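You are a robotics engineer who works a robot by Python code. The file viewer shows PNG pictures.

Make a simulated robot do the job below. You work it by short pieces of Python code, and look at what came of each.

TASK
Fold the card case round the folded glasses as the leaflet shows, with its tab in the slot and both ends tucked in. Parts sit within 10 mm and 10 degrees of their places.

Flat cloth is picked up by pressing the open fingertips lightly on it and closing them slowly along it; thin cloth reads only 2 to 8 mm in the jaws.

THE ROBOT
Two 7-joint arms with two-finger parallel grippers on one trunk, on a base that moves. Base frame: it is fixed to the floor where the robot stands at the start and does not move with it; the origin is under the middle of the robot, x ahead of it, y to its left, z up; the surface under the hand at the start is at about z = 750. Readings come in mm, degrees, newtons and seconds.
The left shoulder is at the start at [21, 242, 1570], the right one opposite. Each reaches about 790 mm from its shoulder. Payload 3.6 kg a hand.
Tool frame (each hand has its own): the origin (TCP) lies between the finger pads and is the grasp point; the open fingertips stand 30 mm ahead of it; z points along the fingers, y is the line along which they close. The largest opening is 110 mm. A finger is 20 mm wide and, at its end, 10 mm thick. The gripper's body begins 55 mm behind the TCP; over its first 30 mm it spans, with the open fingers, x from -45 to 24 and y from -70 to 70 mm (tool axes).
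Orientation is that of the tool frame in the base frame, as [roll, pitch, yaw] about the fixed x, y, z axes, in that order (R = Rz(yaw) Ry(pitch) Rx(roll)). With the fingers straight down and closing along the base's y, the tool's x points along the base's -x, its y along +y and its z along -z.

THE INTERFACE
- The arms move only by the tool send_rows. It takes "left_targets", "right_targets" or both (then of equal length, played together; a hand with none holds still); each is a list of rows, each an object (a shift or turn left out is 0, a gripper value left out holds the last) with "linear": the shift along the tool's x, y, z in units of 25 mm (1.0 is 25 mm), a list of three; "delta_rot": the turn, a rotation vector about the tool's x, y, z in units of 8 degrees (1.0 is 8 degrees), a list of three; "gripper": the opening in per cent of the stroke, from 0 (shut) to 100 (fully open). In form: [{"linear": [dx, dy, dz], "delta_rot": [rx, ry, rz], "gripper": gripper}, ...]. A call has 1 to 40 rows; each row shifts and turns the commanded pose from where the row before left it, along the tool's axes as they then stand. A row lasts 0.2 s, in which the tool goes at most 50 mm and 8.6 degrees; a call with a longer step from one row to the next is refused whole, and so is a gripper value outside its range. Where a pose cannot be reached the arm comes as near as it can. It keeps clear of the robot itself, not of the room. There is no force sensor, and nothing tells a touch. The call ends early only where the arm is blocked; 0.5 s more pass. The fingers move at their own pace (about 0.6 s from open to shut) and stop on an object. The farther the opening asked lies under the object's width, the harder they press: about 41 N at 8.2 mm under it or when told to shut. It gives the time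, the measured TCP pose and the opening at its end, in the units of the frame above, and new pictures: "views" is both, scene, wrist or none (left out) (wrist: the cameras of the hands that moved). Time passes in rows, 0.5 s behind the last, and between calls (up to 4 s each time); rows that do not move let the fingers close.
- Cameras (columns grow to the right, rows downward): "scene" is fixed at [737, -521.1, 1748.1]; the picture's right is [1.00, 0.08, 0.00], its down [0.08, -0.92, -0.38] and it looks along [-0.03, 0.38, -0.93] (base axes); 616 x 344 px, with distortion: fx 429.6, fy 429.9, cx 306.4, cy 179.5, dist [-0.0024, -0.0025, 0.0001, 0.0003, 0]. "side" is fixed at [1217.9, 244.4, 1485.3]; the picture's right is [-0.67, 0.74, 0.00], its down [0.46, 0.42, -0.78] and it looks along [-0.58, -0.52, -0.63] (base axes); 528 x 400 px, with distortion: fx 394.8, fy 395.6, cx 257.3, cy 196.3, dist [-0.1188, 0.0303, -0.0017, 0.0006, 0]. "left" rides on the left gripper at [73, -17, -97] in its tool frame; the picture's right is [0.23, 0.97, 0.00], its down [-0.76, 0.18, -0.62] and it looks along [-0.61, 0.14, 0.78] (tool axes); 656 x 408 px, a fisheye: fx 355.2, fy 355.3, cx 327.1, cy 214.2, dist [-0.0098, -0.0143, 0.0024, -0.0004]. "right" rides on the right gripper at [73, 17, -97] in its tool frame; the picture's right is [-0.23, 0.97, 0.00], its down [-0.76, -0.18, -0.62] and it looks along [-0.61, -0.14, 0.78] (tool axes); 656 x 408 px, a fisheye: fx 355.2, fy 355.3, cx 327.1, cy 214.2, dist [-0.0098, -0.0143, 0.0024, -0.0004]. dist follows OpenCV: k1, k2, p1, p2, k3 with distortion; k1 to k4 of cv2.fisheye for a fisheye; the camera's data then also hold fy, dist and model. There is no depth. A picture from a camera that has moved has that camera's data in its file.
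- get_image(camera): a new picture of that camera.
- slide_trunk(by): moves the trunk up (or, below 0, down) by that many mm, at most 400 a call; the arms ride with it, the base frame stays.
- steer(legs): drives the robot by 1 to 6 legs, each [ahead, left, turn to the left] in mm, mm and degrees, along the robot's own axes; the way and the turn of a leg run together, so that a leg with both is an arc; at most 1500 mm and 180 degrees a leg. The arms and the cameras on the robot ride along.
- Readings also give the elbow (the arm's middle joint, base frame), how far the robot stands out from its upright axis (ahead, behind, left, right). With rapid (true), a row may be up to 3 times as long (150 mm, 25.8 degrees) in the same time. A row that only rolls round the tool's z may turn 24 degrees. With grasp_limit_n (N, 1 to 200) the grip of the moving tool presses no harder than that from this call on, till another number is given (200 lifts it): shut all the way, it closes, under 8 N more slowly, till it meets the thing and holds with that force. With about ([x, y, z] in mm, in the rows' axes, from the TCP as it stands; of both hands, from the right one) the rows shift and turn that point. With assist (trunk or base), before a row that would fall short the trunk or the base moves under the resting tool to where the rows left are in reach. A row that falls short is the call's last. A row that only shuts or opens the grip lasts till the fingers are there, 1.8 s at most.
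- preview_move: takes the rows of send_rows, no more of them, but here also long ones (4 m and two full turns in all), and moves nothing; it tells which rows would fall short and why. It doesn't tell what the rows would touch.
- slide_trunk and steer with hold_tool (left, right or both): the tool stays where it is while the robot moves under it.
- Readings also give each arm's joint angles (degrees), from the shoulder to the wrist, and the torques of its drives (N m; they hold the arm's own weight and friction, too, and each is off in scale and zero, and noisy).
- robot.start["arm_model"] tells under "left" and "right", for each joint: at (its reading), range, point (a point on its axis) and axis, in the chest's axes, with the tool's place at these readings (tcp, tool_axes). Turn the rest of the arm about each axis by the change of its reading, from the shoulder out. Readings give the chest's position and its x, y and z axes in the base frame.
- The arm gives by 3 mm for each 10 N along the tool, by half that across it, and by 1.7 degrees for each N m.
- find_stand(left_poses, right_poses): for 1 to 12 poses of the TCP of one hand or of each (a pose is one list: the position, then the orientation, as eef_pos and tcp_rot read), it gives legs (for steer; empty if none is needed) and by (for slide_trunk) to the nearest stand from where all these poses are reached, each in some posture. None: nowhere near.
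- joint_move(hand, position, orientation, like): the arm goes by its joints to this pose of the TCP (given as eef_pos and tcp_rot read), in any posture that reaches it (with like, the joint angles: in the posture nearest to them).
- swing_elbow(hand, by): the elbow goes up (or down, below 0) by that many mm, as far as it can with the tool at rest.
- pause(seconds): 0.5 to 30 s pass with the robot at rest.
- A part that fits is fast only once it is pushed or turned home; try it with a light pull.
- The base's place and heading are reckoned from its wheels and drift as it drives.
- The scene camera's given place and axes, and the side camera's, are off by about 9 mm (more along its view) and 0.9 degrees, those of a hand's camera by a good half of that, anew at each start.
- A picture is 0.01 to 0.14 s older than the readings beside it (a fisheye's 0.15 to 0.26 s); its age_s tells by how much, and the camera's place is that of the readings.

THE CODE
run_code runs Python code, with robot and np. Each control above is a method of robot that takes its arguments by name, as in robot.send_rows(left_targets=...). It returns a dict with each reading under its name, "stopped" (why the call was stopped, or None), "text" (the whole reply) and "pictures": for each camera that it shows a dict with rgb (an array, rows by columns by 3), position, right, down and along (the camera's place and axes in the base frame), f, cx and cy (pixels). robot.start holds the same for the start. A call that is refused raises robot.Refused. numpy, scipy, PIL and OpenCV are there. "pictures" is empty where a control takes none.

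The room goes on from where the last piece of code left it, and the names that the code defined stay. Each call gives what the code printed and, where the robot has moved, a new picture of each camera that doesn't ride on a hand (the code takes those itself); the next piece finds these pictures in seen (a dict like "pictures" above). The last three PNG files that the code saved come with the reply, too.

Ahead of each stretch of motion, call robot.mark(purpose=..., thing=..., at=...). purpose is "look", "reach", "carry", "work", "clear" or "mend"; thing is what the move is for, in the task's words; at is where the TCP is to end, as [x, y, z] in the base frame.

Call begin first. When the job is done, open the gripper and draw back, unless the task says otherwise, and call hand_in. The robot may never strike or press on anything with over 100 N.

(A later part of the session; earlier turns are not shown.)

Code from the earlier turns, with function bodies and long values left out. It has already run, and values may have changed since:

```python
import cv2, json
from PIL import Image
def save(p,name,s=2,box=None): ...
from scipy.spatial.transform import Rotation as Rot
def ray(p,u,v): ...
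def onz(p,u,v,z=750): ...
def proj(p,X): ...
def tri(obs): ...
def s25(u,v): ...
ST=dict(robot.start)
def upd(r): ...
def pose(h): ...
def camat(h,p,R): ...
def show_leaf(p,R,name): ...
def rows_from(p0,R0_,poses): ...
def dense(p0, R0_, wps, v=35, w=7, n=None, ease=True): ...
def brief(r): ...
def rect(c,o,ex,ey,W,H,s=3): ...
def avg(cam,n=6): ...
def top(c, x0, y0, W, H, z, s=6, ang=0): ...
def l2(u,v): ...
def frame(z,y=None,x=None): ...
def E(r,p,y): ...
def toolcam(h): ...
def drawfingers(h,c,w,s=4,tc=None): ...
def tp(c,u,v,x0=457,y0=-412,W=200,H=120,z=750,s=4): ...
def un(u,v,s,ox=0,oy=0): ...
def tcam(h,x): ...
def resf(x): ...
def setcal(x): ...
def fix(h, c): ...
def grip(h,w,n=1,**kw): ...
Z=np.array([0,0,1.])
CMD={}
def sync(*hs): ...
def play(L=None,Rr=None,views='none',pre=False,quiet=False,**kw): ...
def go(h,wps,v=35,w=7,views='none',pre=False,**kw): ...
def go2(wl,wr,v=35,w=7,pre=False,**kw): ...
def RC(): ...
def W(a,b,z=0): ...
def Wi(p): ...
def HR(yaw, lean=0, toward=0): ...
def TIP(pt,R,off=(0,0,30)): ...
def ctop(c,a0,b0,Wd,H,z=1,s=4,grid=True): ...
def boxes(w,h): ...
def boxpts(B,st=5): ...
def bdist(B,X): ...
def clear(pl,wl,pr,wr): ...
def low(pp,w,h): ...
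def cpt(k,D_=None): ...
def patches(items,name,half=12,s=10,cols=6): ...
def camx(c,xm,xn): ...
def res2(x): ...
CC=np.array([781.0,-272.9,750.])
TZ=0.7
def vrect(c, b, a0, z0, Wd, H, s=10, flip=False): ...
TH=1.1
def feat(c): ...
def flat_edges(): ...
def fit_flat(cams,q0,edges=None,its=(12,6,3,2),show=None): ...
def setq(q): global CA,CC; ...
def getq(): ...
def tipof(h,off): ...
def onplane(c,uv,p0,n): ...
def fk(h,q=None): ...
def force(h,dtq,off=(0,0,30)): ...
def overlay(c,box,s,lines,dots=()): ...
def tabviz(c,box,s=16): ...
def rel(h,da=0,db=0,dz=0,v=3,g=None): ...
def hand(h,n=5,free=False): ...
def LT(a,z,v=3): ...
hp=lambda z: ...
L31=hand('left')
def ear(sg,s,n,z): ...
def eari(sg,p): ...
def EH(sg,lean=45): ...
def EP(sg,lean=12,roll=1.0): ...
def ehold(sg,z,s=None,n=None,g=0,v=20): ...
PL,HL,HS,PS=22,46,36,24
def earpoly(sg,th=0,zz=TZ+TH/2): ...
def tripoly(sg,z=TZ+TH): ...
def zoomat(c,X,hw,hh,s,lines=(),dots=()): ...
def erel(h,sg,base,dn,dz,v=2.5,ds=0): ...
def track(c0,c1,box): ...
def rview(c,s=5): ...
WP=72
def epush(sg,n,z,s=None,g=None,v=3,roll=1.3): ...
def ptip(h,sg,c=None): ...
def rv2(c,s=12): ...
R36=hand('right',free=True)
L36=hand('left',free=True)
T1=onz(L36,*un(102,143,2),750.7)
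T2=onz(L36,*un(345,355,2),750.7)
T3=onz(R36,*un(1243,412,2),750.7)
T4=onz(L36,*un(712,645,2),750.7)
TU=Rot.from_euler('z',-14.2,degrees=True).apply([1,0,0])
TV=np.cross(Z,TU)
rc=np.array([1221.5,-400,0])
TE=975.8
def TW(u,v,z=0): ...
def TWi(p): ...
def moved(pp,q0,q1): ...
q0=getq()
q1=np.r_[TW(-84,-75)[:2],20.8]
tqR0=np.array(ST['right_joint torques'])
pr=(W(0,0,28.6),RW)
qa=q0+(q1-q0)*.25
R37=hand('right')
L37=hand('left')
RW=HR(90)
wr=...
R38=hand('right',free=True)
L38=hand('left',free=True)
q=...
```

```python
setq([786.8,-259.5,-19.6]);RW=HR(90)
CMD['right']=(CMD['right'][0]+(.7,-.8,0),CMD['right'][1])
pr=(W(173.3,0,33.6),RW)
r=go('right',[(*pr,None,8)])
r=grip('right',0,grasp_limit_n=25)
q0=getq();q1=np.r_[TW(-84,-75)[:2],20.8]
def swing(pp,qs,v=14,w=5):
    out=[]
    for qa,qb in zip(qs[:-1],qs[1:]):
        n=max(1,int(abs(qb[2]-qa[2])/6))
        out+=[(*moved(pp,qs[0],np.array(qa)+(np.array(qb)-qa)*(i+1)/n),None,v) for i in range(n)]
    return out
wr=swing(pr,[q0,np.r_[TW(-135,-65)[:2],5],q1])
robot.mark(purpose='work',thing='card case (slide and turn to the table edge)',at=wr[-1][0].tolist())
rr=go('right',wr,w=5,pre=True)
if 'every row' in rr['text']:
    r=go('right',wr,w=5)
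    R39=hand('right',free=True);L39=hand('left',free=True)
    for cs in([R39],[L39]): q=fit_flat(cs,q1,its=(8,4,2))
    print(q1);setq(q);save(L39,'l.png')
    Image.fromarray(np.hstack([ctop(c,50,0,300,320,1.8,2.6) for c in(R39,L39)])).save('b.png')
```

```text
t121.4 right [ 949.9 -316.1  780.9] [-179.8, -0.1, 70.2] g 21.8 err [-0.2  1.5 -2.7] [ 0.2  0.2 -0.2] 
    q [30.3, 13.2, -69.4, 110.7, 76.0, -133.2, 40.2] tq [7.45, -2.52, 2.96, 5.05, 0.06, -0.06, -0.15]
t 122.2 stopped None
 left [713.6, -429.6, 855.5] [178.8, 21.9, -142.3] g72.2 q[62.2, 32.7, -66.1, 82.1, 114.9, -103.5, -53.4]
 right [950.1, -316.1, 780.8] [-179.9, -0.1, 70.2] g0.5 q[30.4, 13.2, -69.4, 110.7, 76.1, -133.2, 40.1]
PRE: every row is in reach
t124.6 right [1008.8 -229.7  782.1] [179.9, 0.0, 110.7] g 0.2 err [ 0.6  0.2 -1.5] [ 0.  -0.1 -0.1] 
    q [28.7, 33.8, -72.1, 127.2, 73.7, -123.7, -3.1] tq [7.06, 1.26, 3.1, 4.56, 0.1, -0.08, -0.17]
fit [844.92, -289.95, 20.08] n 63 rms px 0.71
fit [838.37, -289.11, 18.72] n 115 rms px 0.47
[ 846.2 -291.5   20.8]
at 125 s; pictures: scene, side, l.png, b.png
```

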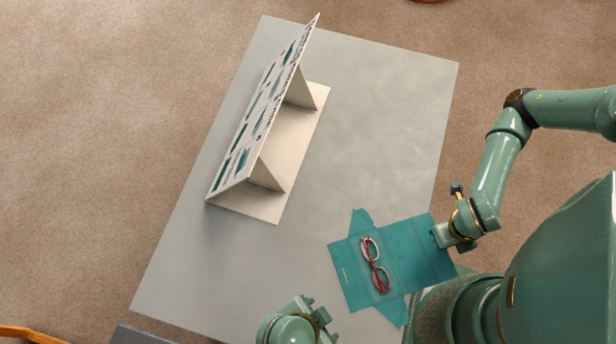

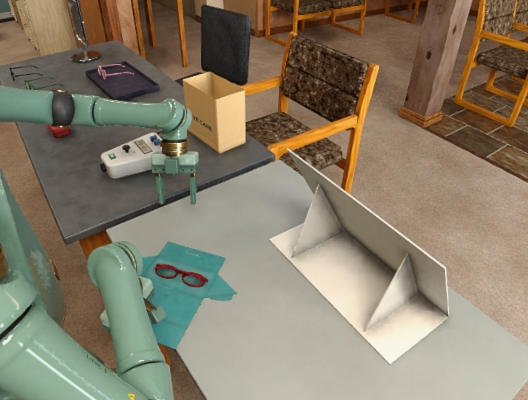

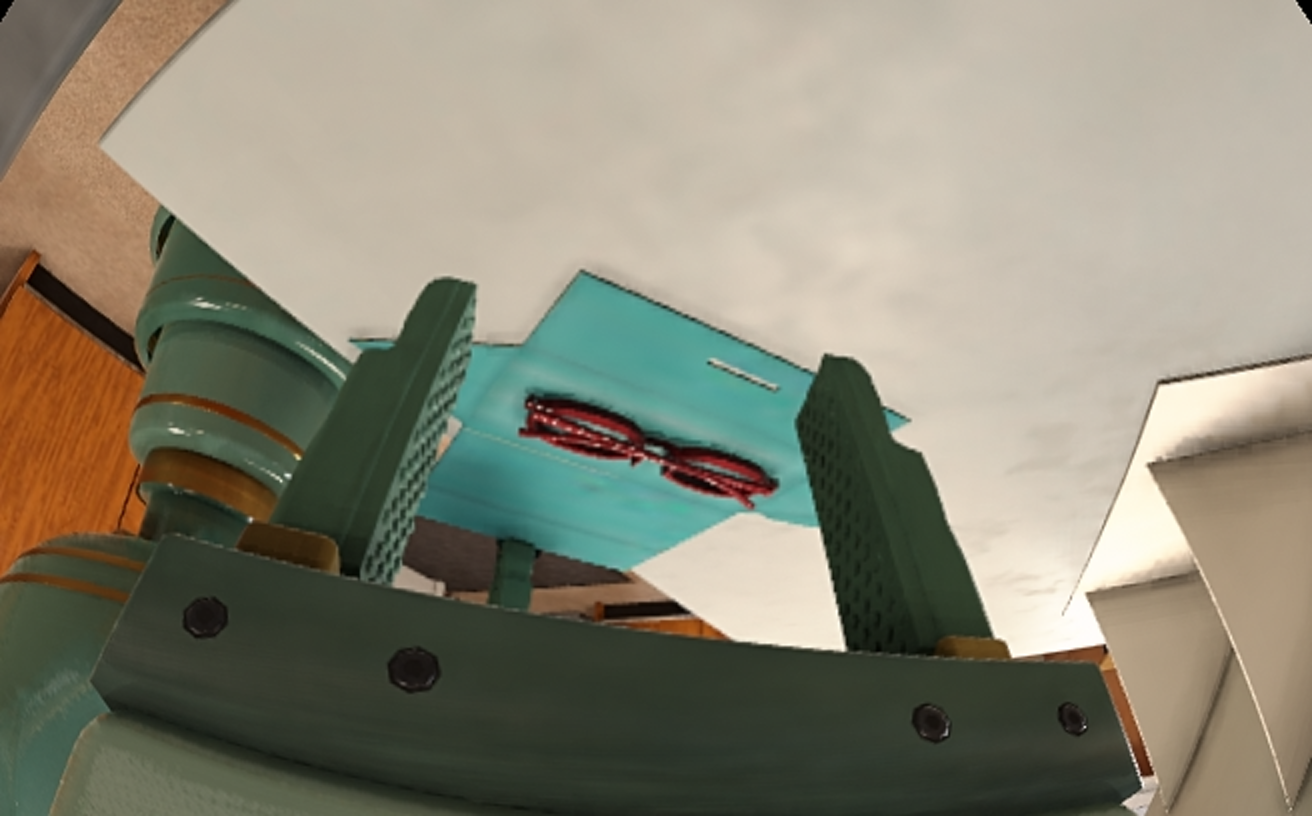

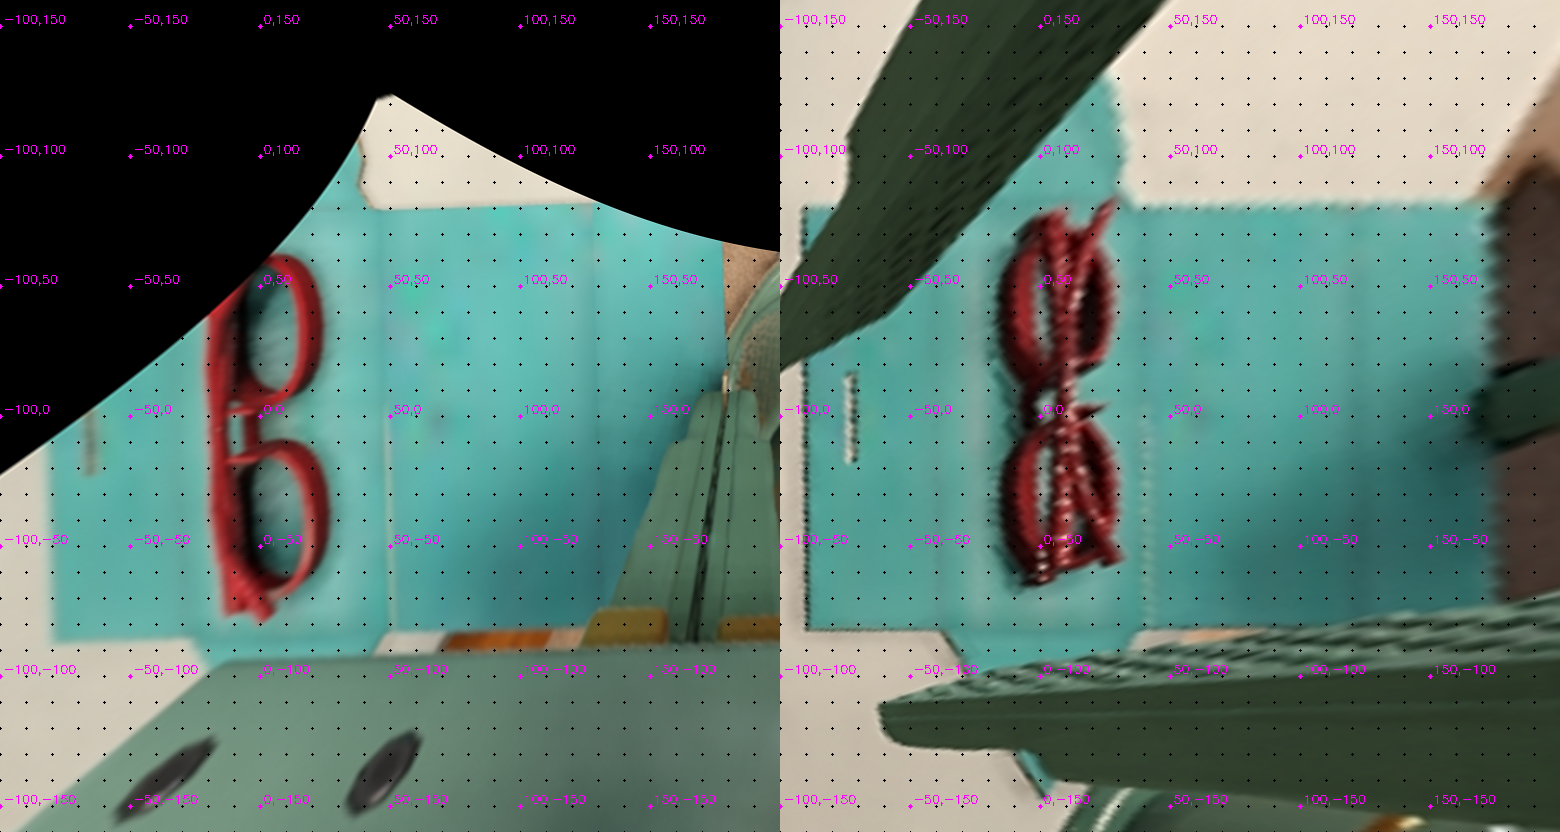

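```python
setq([844.5,-290.3,20.0])
sg=-1;ROLL=25
def epush(sg,n,z,s=None,g=None,v=3,roll=None): R=EP(sg,PL,ROLL if roll is None else roll);return (TIP(ear(sg,s or PS,n,z),R,(10,sg*WP/2,30)),R,g,v)
PL,HL,HS,HN,PS=22,46,36,-28,24
for n,z in((16,-7),(10,8),(0,9),(-10,5)): print(n,z,clear(epush(sg,n,z)[:2],WP,ehold(sg,1.8)[:2],0))
print(low(epush(sg,16,-7)[:2],WP,'left'))
robot.mark(purpose='reach',thing='ear of the left end flap',at=epush(sg,20,-5)[0].tolist())
r=grip('right',16)
wr=[rel('right',0,0,25,12,16),(ehold(sg,40,s=110,n=-25)[0],EH(sg,HL),0,30),ehold(sg,18,v=25),ehold(sg,7,v=10)]
wl=[(epush(sg,22,45)[0]-TV*25,EP(sg,PL,ROLL),None,30),epush(sg,22,12,v=15)]
a=dense(*CMD['left'],wl,30,7.5);b=dense(*CMD['right'],wr,30,7.5);n=max(len(a),len(b));a=dense(*CMD['left'],wl,30,7.5,n=n-2);b=dense(*CMD['right'],wr,30,n=n);a+=[a[-1]]*2
print([int(clear(x[:2],WP,y[:2],0).min()) for x,y in zip(a,b)]);print([min(low(y[:2],0,'right')) for y in b])
play(a,b,pre=True)
```

```text
16 -7 [ 16.  35.  75. 103.  16.  14.   7.   0.]
10 8 [ 16.  35.  72. 102.  28.  24.  19.   8.]
0 9 [ 16.  35.  72. 104.  18.  15.  28.  17.]
-10 5 [ 16.  35.  73. 107.   9.  10.  19.  24.]
[45.3, 66.8, 114.1, 54.0, 23.4, 41.6, -11.2, 3.5]
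t 125.3 stopped None
 left [713.6, -429.5, 855.5] [178.8, 21.9, -142.3] g72.2 q[62.2, 32.7, -66.1, 82.2, 114.9, -103.5, -53.4]
 right [1009.1, -229.5, 782.4] [179.9, 0.0, 110.7] g16.4 q[28.7, 33.8, -72.1, 127.3, 73.9, -123.8, -3.0]
[242, 220, 195, 168, 147, 130, 122, 114, 97, 77, 48, 18, 2, 2, 5]
[9.7, 21.9, 28.6, 28.9, 29.6, 30.7, 32.2, 34.2, 36.5, 39.2, 34.7, 27.5, 20.3, 11.1, 7.0]
PRE: every row is in reach
at 125 s; pictures: scene, side
```

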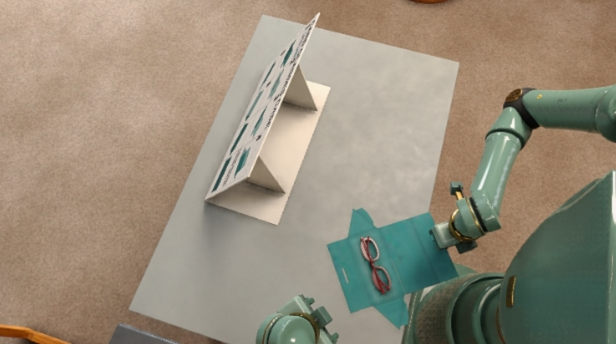

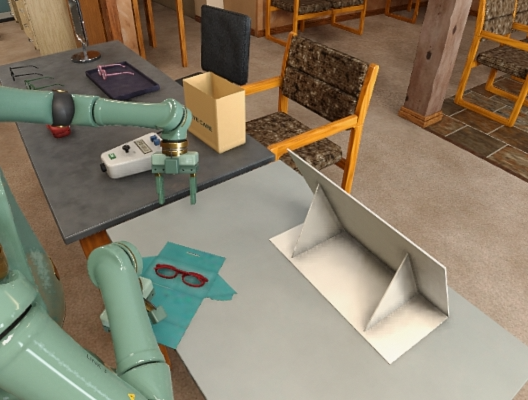

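```python
WP=110
for n,z in((16,-7),(10,8),(0,9),(-10,5)): print(n,z,clear(epush(sg,n,z)[:2],WP,ehold(sg,1.8)[:2],0))
wl=[(epush(sg,24,40)[0]-TV*25,EP(sg,PL,ROLL),110,30),epush(sg,23,4,v=15)]
n=15;a=dense(*CMD['left'],wl,30,7.5,n=n-2);b=dense(*CMD['right'],wr,30,n=n);a+=[a[-1]]*2
cl=[int(clear(x[:2],WP,y[:2],0).min()) for x,y in zip(a,b)];print(cl)
rr=play(a,b,pre=True)
if min(cl)>8 and 'every row' in rr['text']:
    r=play(a,b)
    R40=hand('right',free=True);L40=hand('left',free=True);print(R40['raw'][0]-CMD['right'][0],L40['raw'][0]-CMD['left'][0])
    for cs in([R40],[L40]): q=fit_flat(cs,getq(),its=(6,3,2))
    setq(q);save(L40,'l.png')
    Image.fromarray(zoomat(L40,W(*ear(sg,28,5,2)),110,70,7,[(earpoly(sg,0,TZ+TH),(255,0,0)),(tripoly(sg),(255,0,0)),([TW(0,-260,.7),TW(0,-100,.7)],(255,255,0))])).save('a.png')
```

```text
16 -7 [ 16.  35.  73. 110.  36.  35.  45.  34.]
10 8 [ 16.  35.  72. 107.  28.  25.  38.  42.]
0 9 [ 16.  35.  72. 107.  18.  15.  28.  32.]
-10 5 [ 16.  35.  72. 108.   9.  10.  19.  24.]
[243, 221, 197, 170, 149, 132, 123, 114, 97, 84, 63, 41, 23, 16, 16]
PRE: every row is in reach
t128.7 left [ 884.6 -402.9  807.7] [153.5, 19.7, -109.4] g 110.0 err [-0.8  1.6  1.9] [-0.2 -0.1  0.2] 
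    q [24.8, 40.5, -68.3, 129.2, 34.8, -81.8, 9.4] tq [8.76, 2.25, 4.6, 7.08, -0.38, 0.24, -0.07]
t128.7 right [ 874.5 -375.   784. ] [179.9, 45.9, 79.8] g 0.0 err [-1.5 -1.2 -1. ] [ 0.1 -0.1 -0.1] 
    q [21.0, 13.6, -49.1, 98.6, 73.9, -76.0, -28.0] tq [7.52, -1.87, 2.7, 6.03, 0.27, 0.59, -0.15]
[-1.3 -2.3 -0.8] [0.6 2.5 1. ]
fit [845.41, -292.19, 20.18] n 82 rms px 0.34
fit [844.01, -290.56, 20.27] n 128 rms px 0.41
at 129 s; pictures: scene, side, l.png, a.png
```

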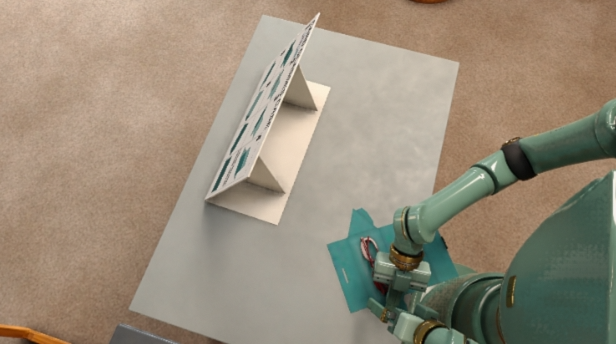

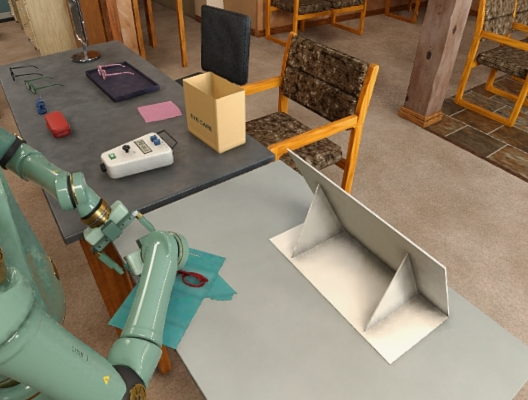

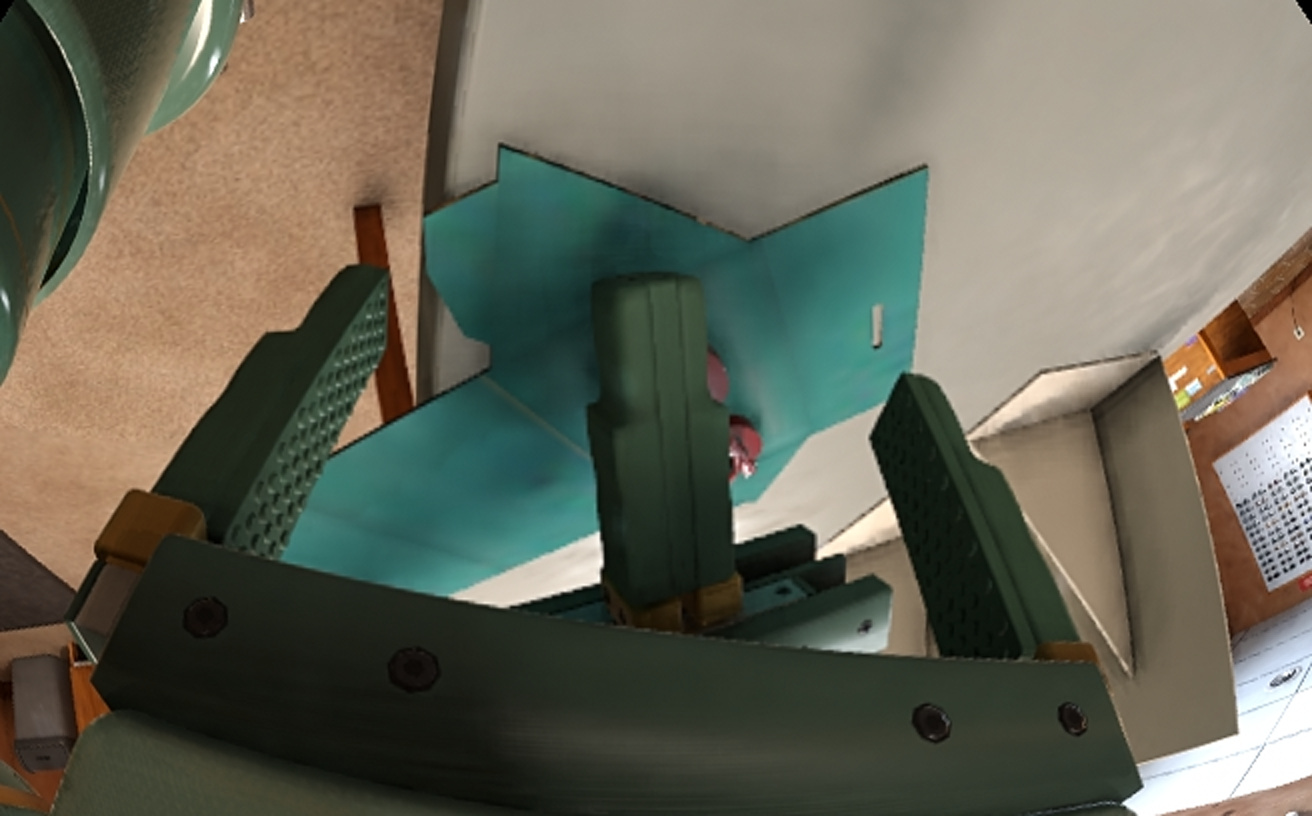

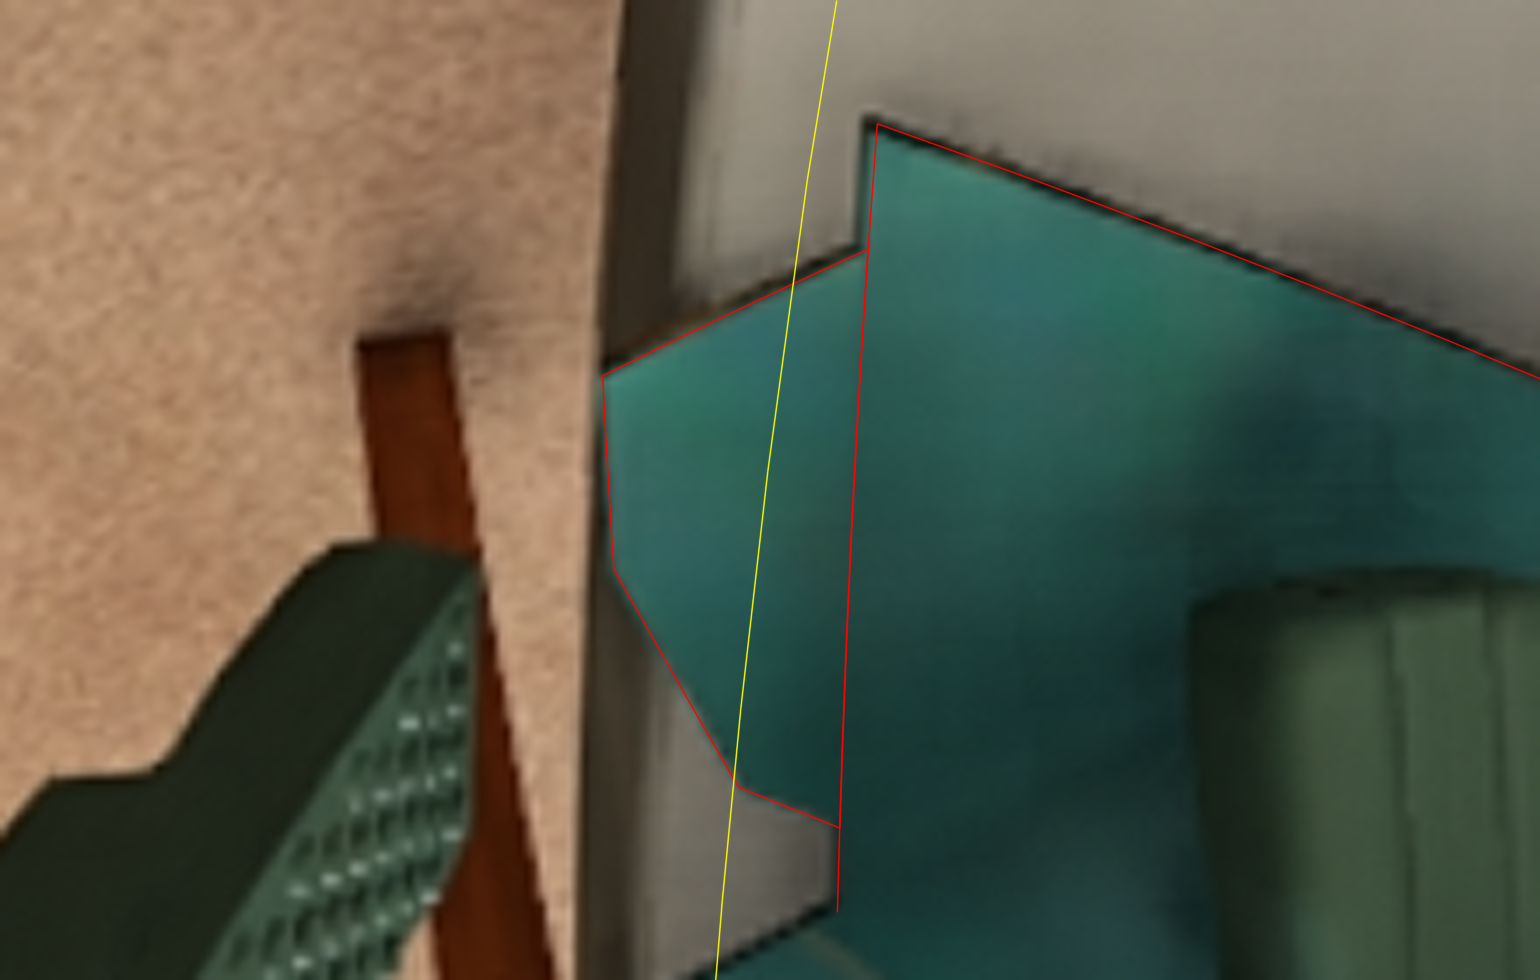

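```python
CMD['left']=(CMD['left'][0]+(0,1.3,1),CMD['left'][1]);CMD['right']=(CMD['right'][0]+(-1,-1.3,-.7),CMD['right'][1])
tqL=np.array(ST['left_joint torques']);tqR=np.array(ST['right_joint torques'])
_pl=play
def play(*a,**k):
    import io,contextlib
    f=io.StringIO()
    with contextlib.redirect_stdout(f): r=_pl(*a,**k)
    s=f.getvalue().replace('STOP None\n','(deviation over 8 mm)\n');print(s,end='');return r
robot.mark(purpose='work',thing='ear of the left end flap',at=epush(sg,-9,6)[0].tolist())
r=go2([epush(sg,19,-4.5,v=4),epush(sg,15,-4.5,v=3)],[ehold(sg,-7,v=4)])
print(force('right',ST['right_joint torques']-tqR))
r=go('left',[epush(sg,12.5,-4.5),epush(sg,10.5,-2.5,v=2),epush(sg,9.3,1,v=2),epush(sg,8,5,v=2.5),epush(sg,5,8)])
R41=hand('right');L41=hand('left');print(force('left',ST['left_joint torques']-tqL),ptip('left',sg,L41))
Image.fromarray(zoomat(L41,W(*ear(sg,28,5,2)),110,70,7,[(earpoly(sg,55),(255,0,0)),(tripoly(sg),(255,0,0))])).save('a.png')
Image.fromarray(rview(R41,8)).save('r.png')
```

```text
t130.2 left [ 880.5 -404.3  796.1] [153.5, 19.6, -109.4] g 110.0 err [ 3.  -1.1 -1.2] [-0.3 -0.1 -0. ] 
    q [25.1, 40.5, -68.4, 126.5, 34.1, -78.6, 7.8] tq [9.08, 2.23, 4.87, 7.11, -0.3, 0.21, -0.08]
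t130.2 right [ 874.8 -374.   779.8] [-179.4, 47.1, 80.7] g 0.0 err [-1.1 -0.   8.8] [-1.   0.6 -0. ] 
    q [20.7, 13.7, -48.8, 97.3, 74.8, -74.1, -31.3] tq [3.27, 3.87, 0.52, -1.42, -1.45, -1.64, -0.22]
(deviation over 8 mm)
[-1.3  0.1 17.1]
t132.4 left [ 870.4 -402.8  808.5] [153.6, 19.8, -109.2] g 110.0 err [ 2.8 -1.2 -1.3] [-0.1 -0.3  0.1] 
    q [26.9, 40.5, -67.3, 127.5, 37.7, -80.7, 7.9] tq [10.8, 1.88, 6.25, 6.11, -0.89, -0.15, -0.12]
[ 3.1 -1.1  0.7] [23.5  7.7  7.3]
at 133 s; pictures: scene, side, a.png, r.png
```

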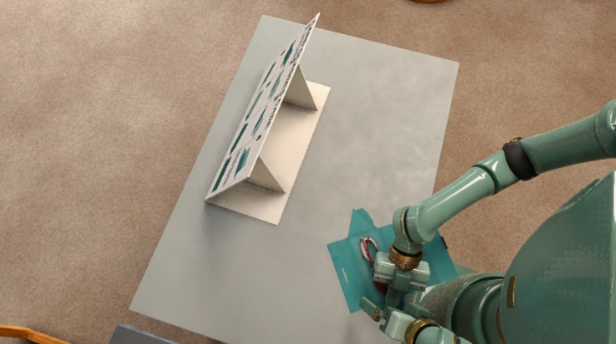

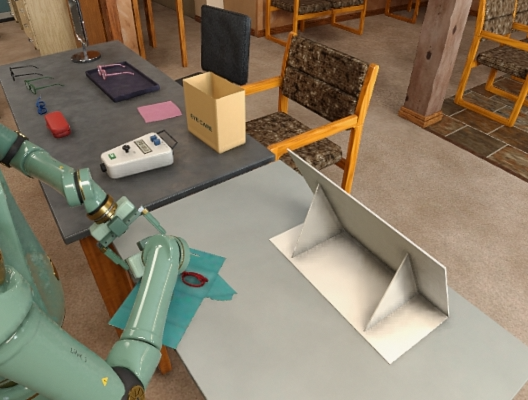

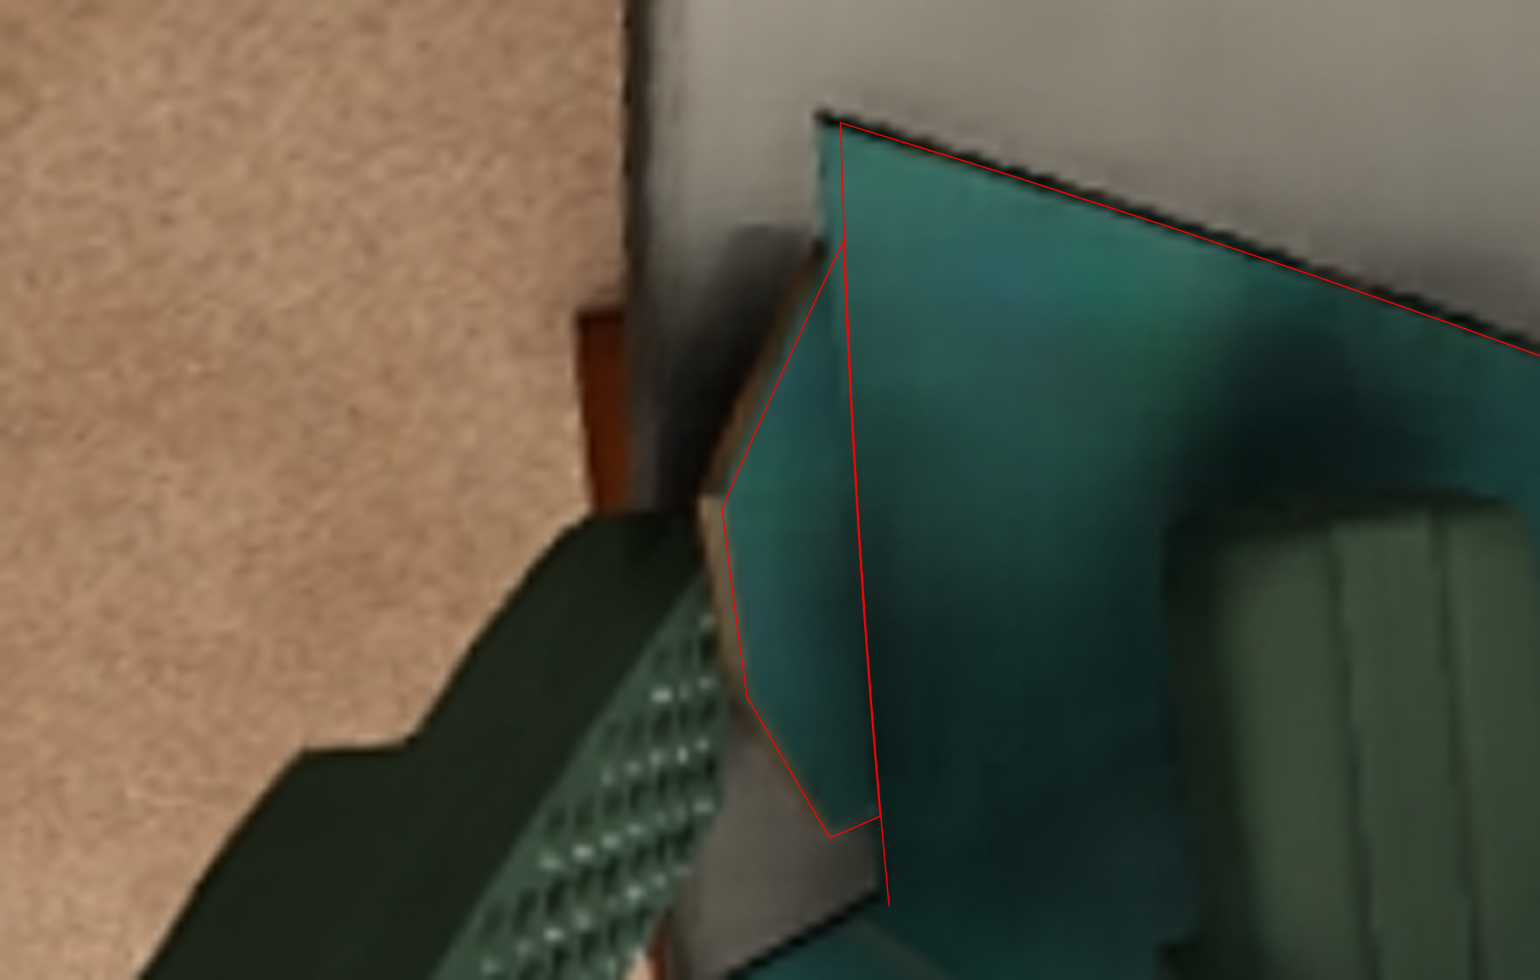

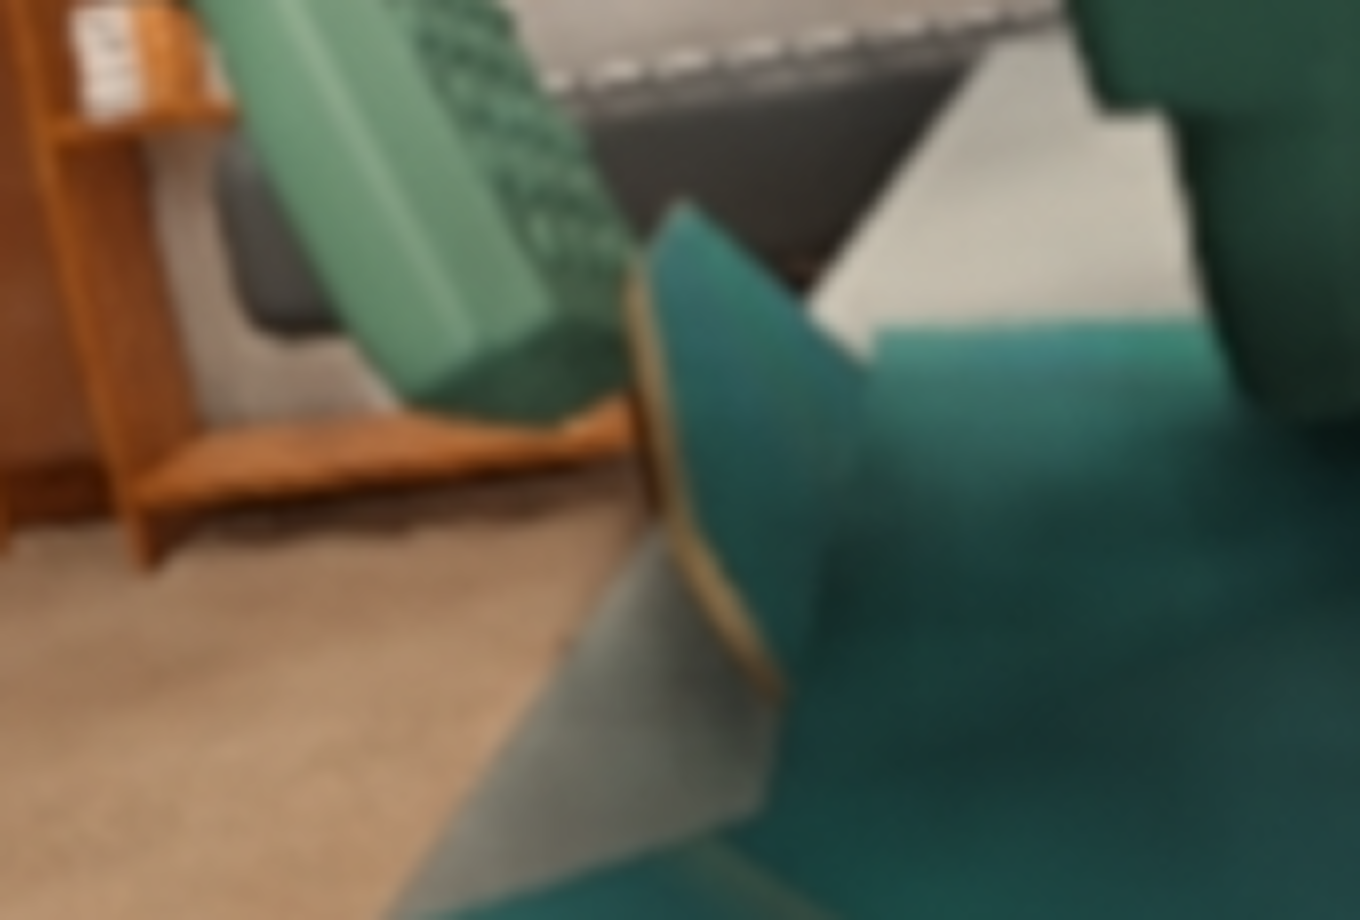

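```python
import inspect
cL=hand('left');cR=hand('right')
save(cL['rgb'],'L.png') if False else None
```

```text
at 133 s; pictures: none, as the robot has not moved
```

```python
save(cL,'L.png',2);save(cR,'R.png',2)
sc=avg('scene');sd=avg('side')
Image.fromarray(np.vstack([cv2.resize(sc['rgb'],None,fx=2,fy=2,interpolation=cv2.INTER_CUBIC),np.pad(cv2.resize(sd['rgb'],None,fx=2,fy=2,interpolation=cv2.INTER_CUBIC),((0,0),(0,176),(0,0)))])).save('S.png')
print(ptip('left',-1),ptip('left',-1,cL),getq())
```

```text
[24.  5.  8.] [23.5  7.7  7.3] [ 844.  -290.6   20.3]
at 133 s; pictures: L.png, R.png, S.png
```

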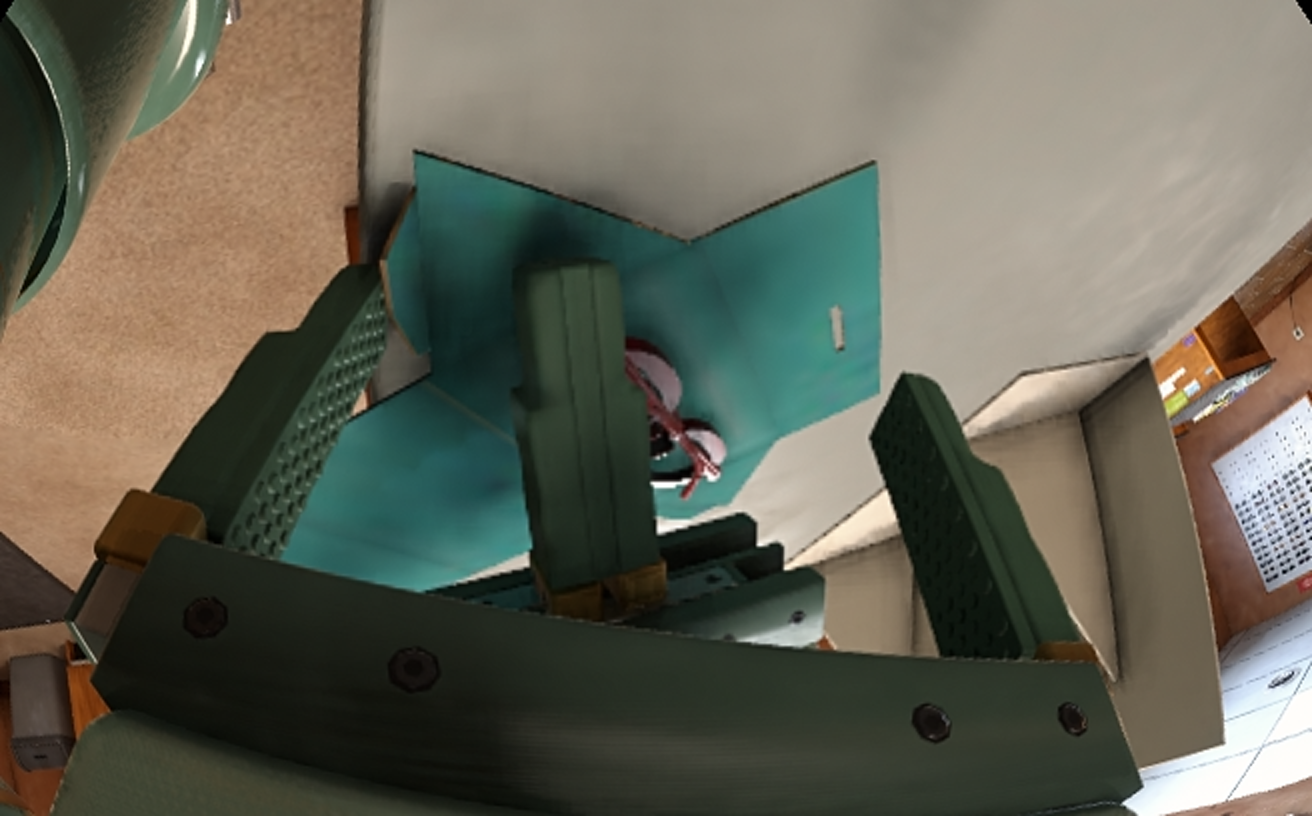

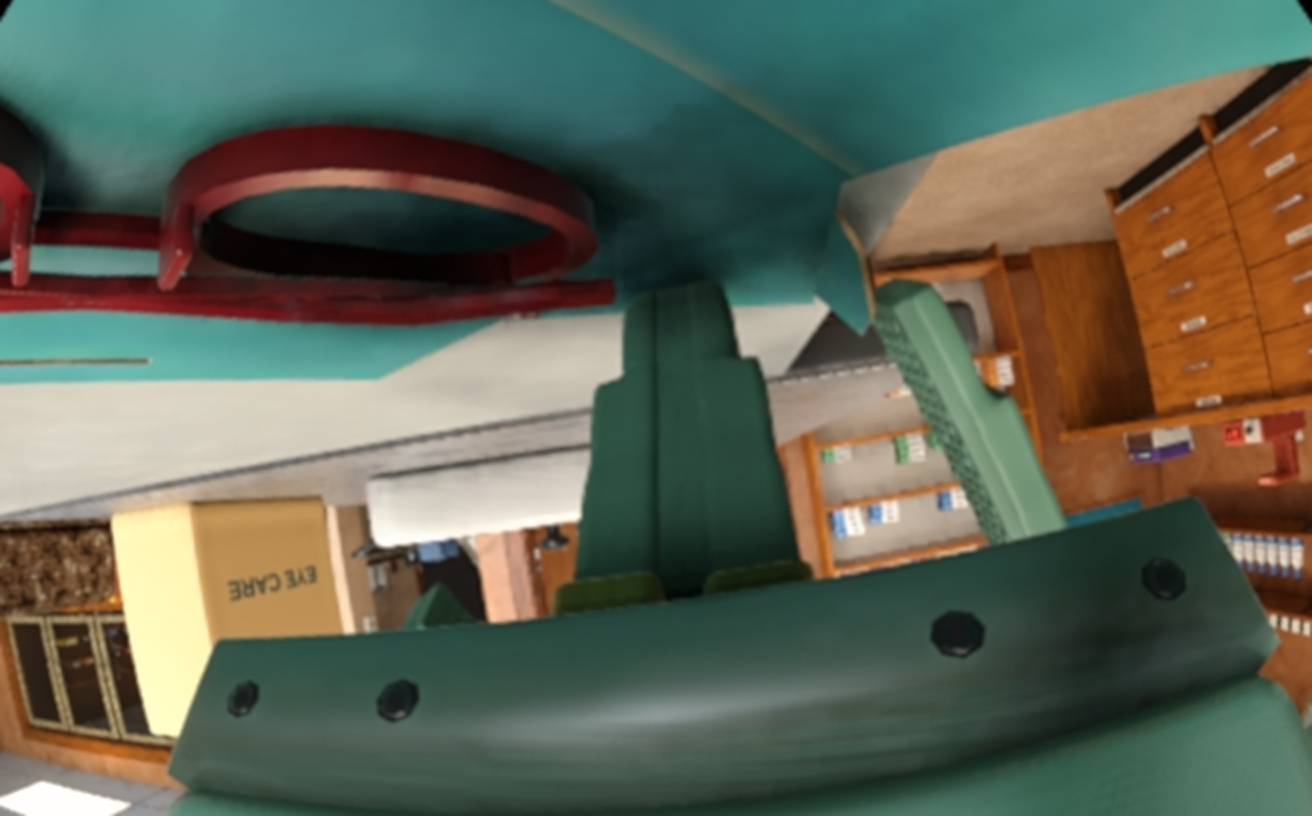

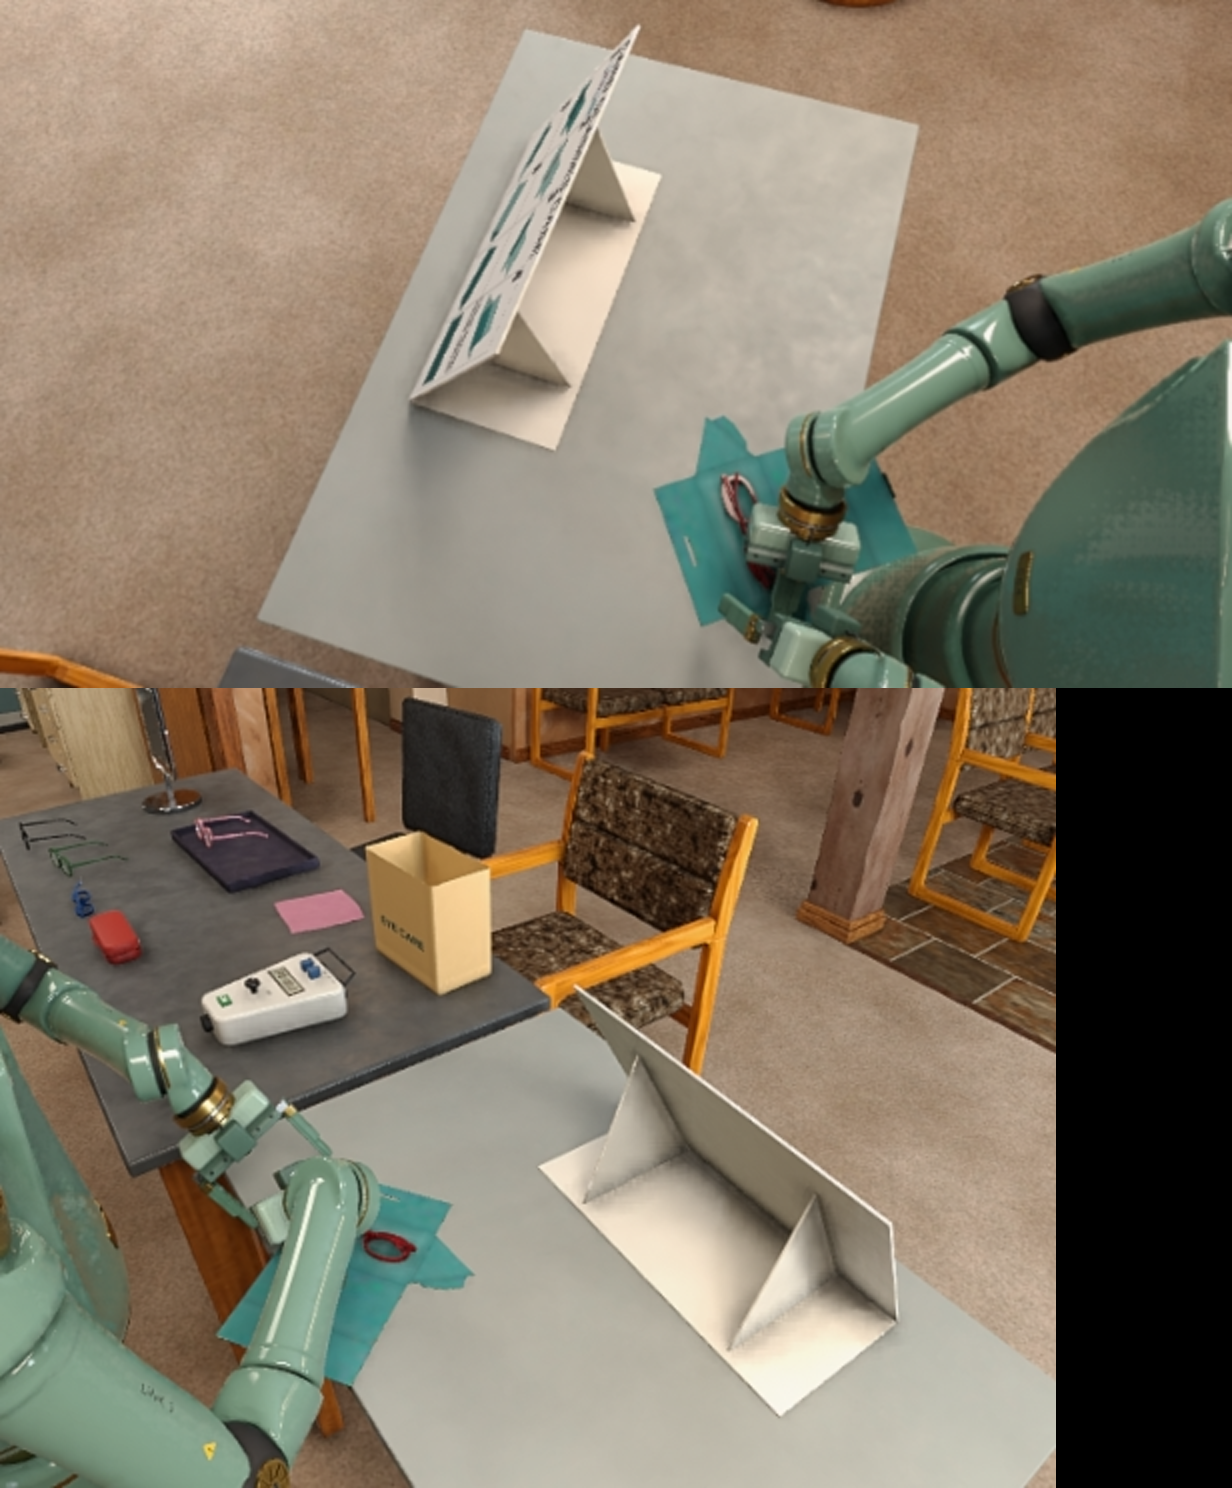

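```python
for n,z in((0,9),(-6,8),(-11,5.5)):
    e=epush(-1,n,z);print(n,z,clear(e[:2],110,pose('right'),0),low(e[:2],110,'left'))
robot.mark(purpose='work',thing='first ear of the card case',at=epush(-1,-6,8)[0].round().tolist())
r=go('left',[epush(-1,0,9),epush(-1,-6,8)])
cL=hand('left');cR=hand('right')
print(ptip('left',-1,cL))
def earview(cL,cR,sg,ths=(90,120,150)):
    cols=[(255,0,0),(255,255,0),(255,0,255)]
    L=[(earpoly(sg,t),c) for t,c in zip(ths,cols)]
    a=zoomat(cL,W(*ear(sg,30,0,5)),50,70,6,[(tripoly(sg),(255,255,255))]);b=zoomat(cR,W(*ear(sg,30,0,5)),50,70,6,[(tripoly(sg),(255,255,255))])
    a2=zoomat(cL,W(*ear(sg,30,0,5)),50,70,6,L);b2=zoomat(cR,W(*ear(sg,30,0,5)),50,70,6,L)
    Image.fromarray(np.hstack([a,b])).save('E1.png');Image.fromarray(np.hstack([a2,b2])).save('E2.png')
earview(cL,cR,-1)
```

```text
0 9 [ 17.  37.  74. 106.  20.  16.  29.  33.] [69.3, 90.8, 138.1, 78.1, 55.5, 73.6, 4.8, 19.5]
-6 8 [ 17.  37.  74. 107.  14.  12.  24.  28.] [68.3, 89.8, 137.1, 77.1, 54.5, 72.6, 3.8, 18.5]
-11 5.5 [ 17.  37.  74. 108.   9.  10.  19.  23.] [65.8, 87.3, 134.6, 74.6, 52.0, 70.1, 1.3, 16.0]
t133.9 left [ 857.7 -400.   808.6] [153.8, 19.8, -109.3] g 110.0 err [ 0.9 -0.3 -1.2] [-0.2 -0.4 -0. ] 
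    q [28.5, 39.9, -66.8, 125.8, 39.5, -80.2, 6.7] tq [10.97, 1.6, 6.16, 6.42, -1.11, 0.11, -0.06]
[24.2 -4.5  7.5]
at 134 s; pictures: scene, side, E1.png, E2.png
```

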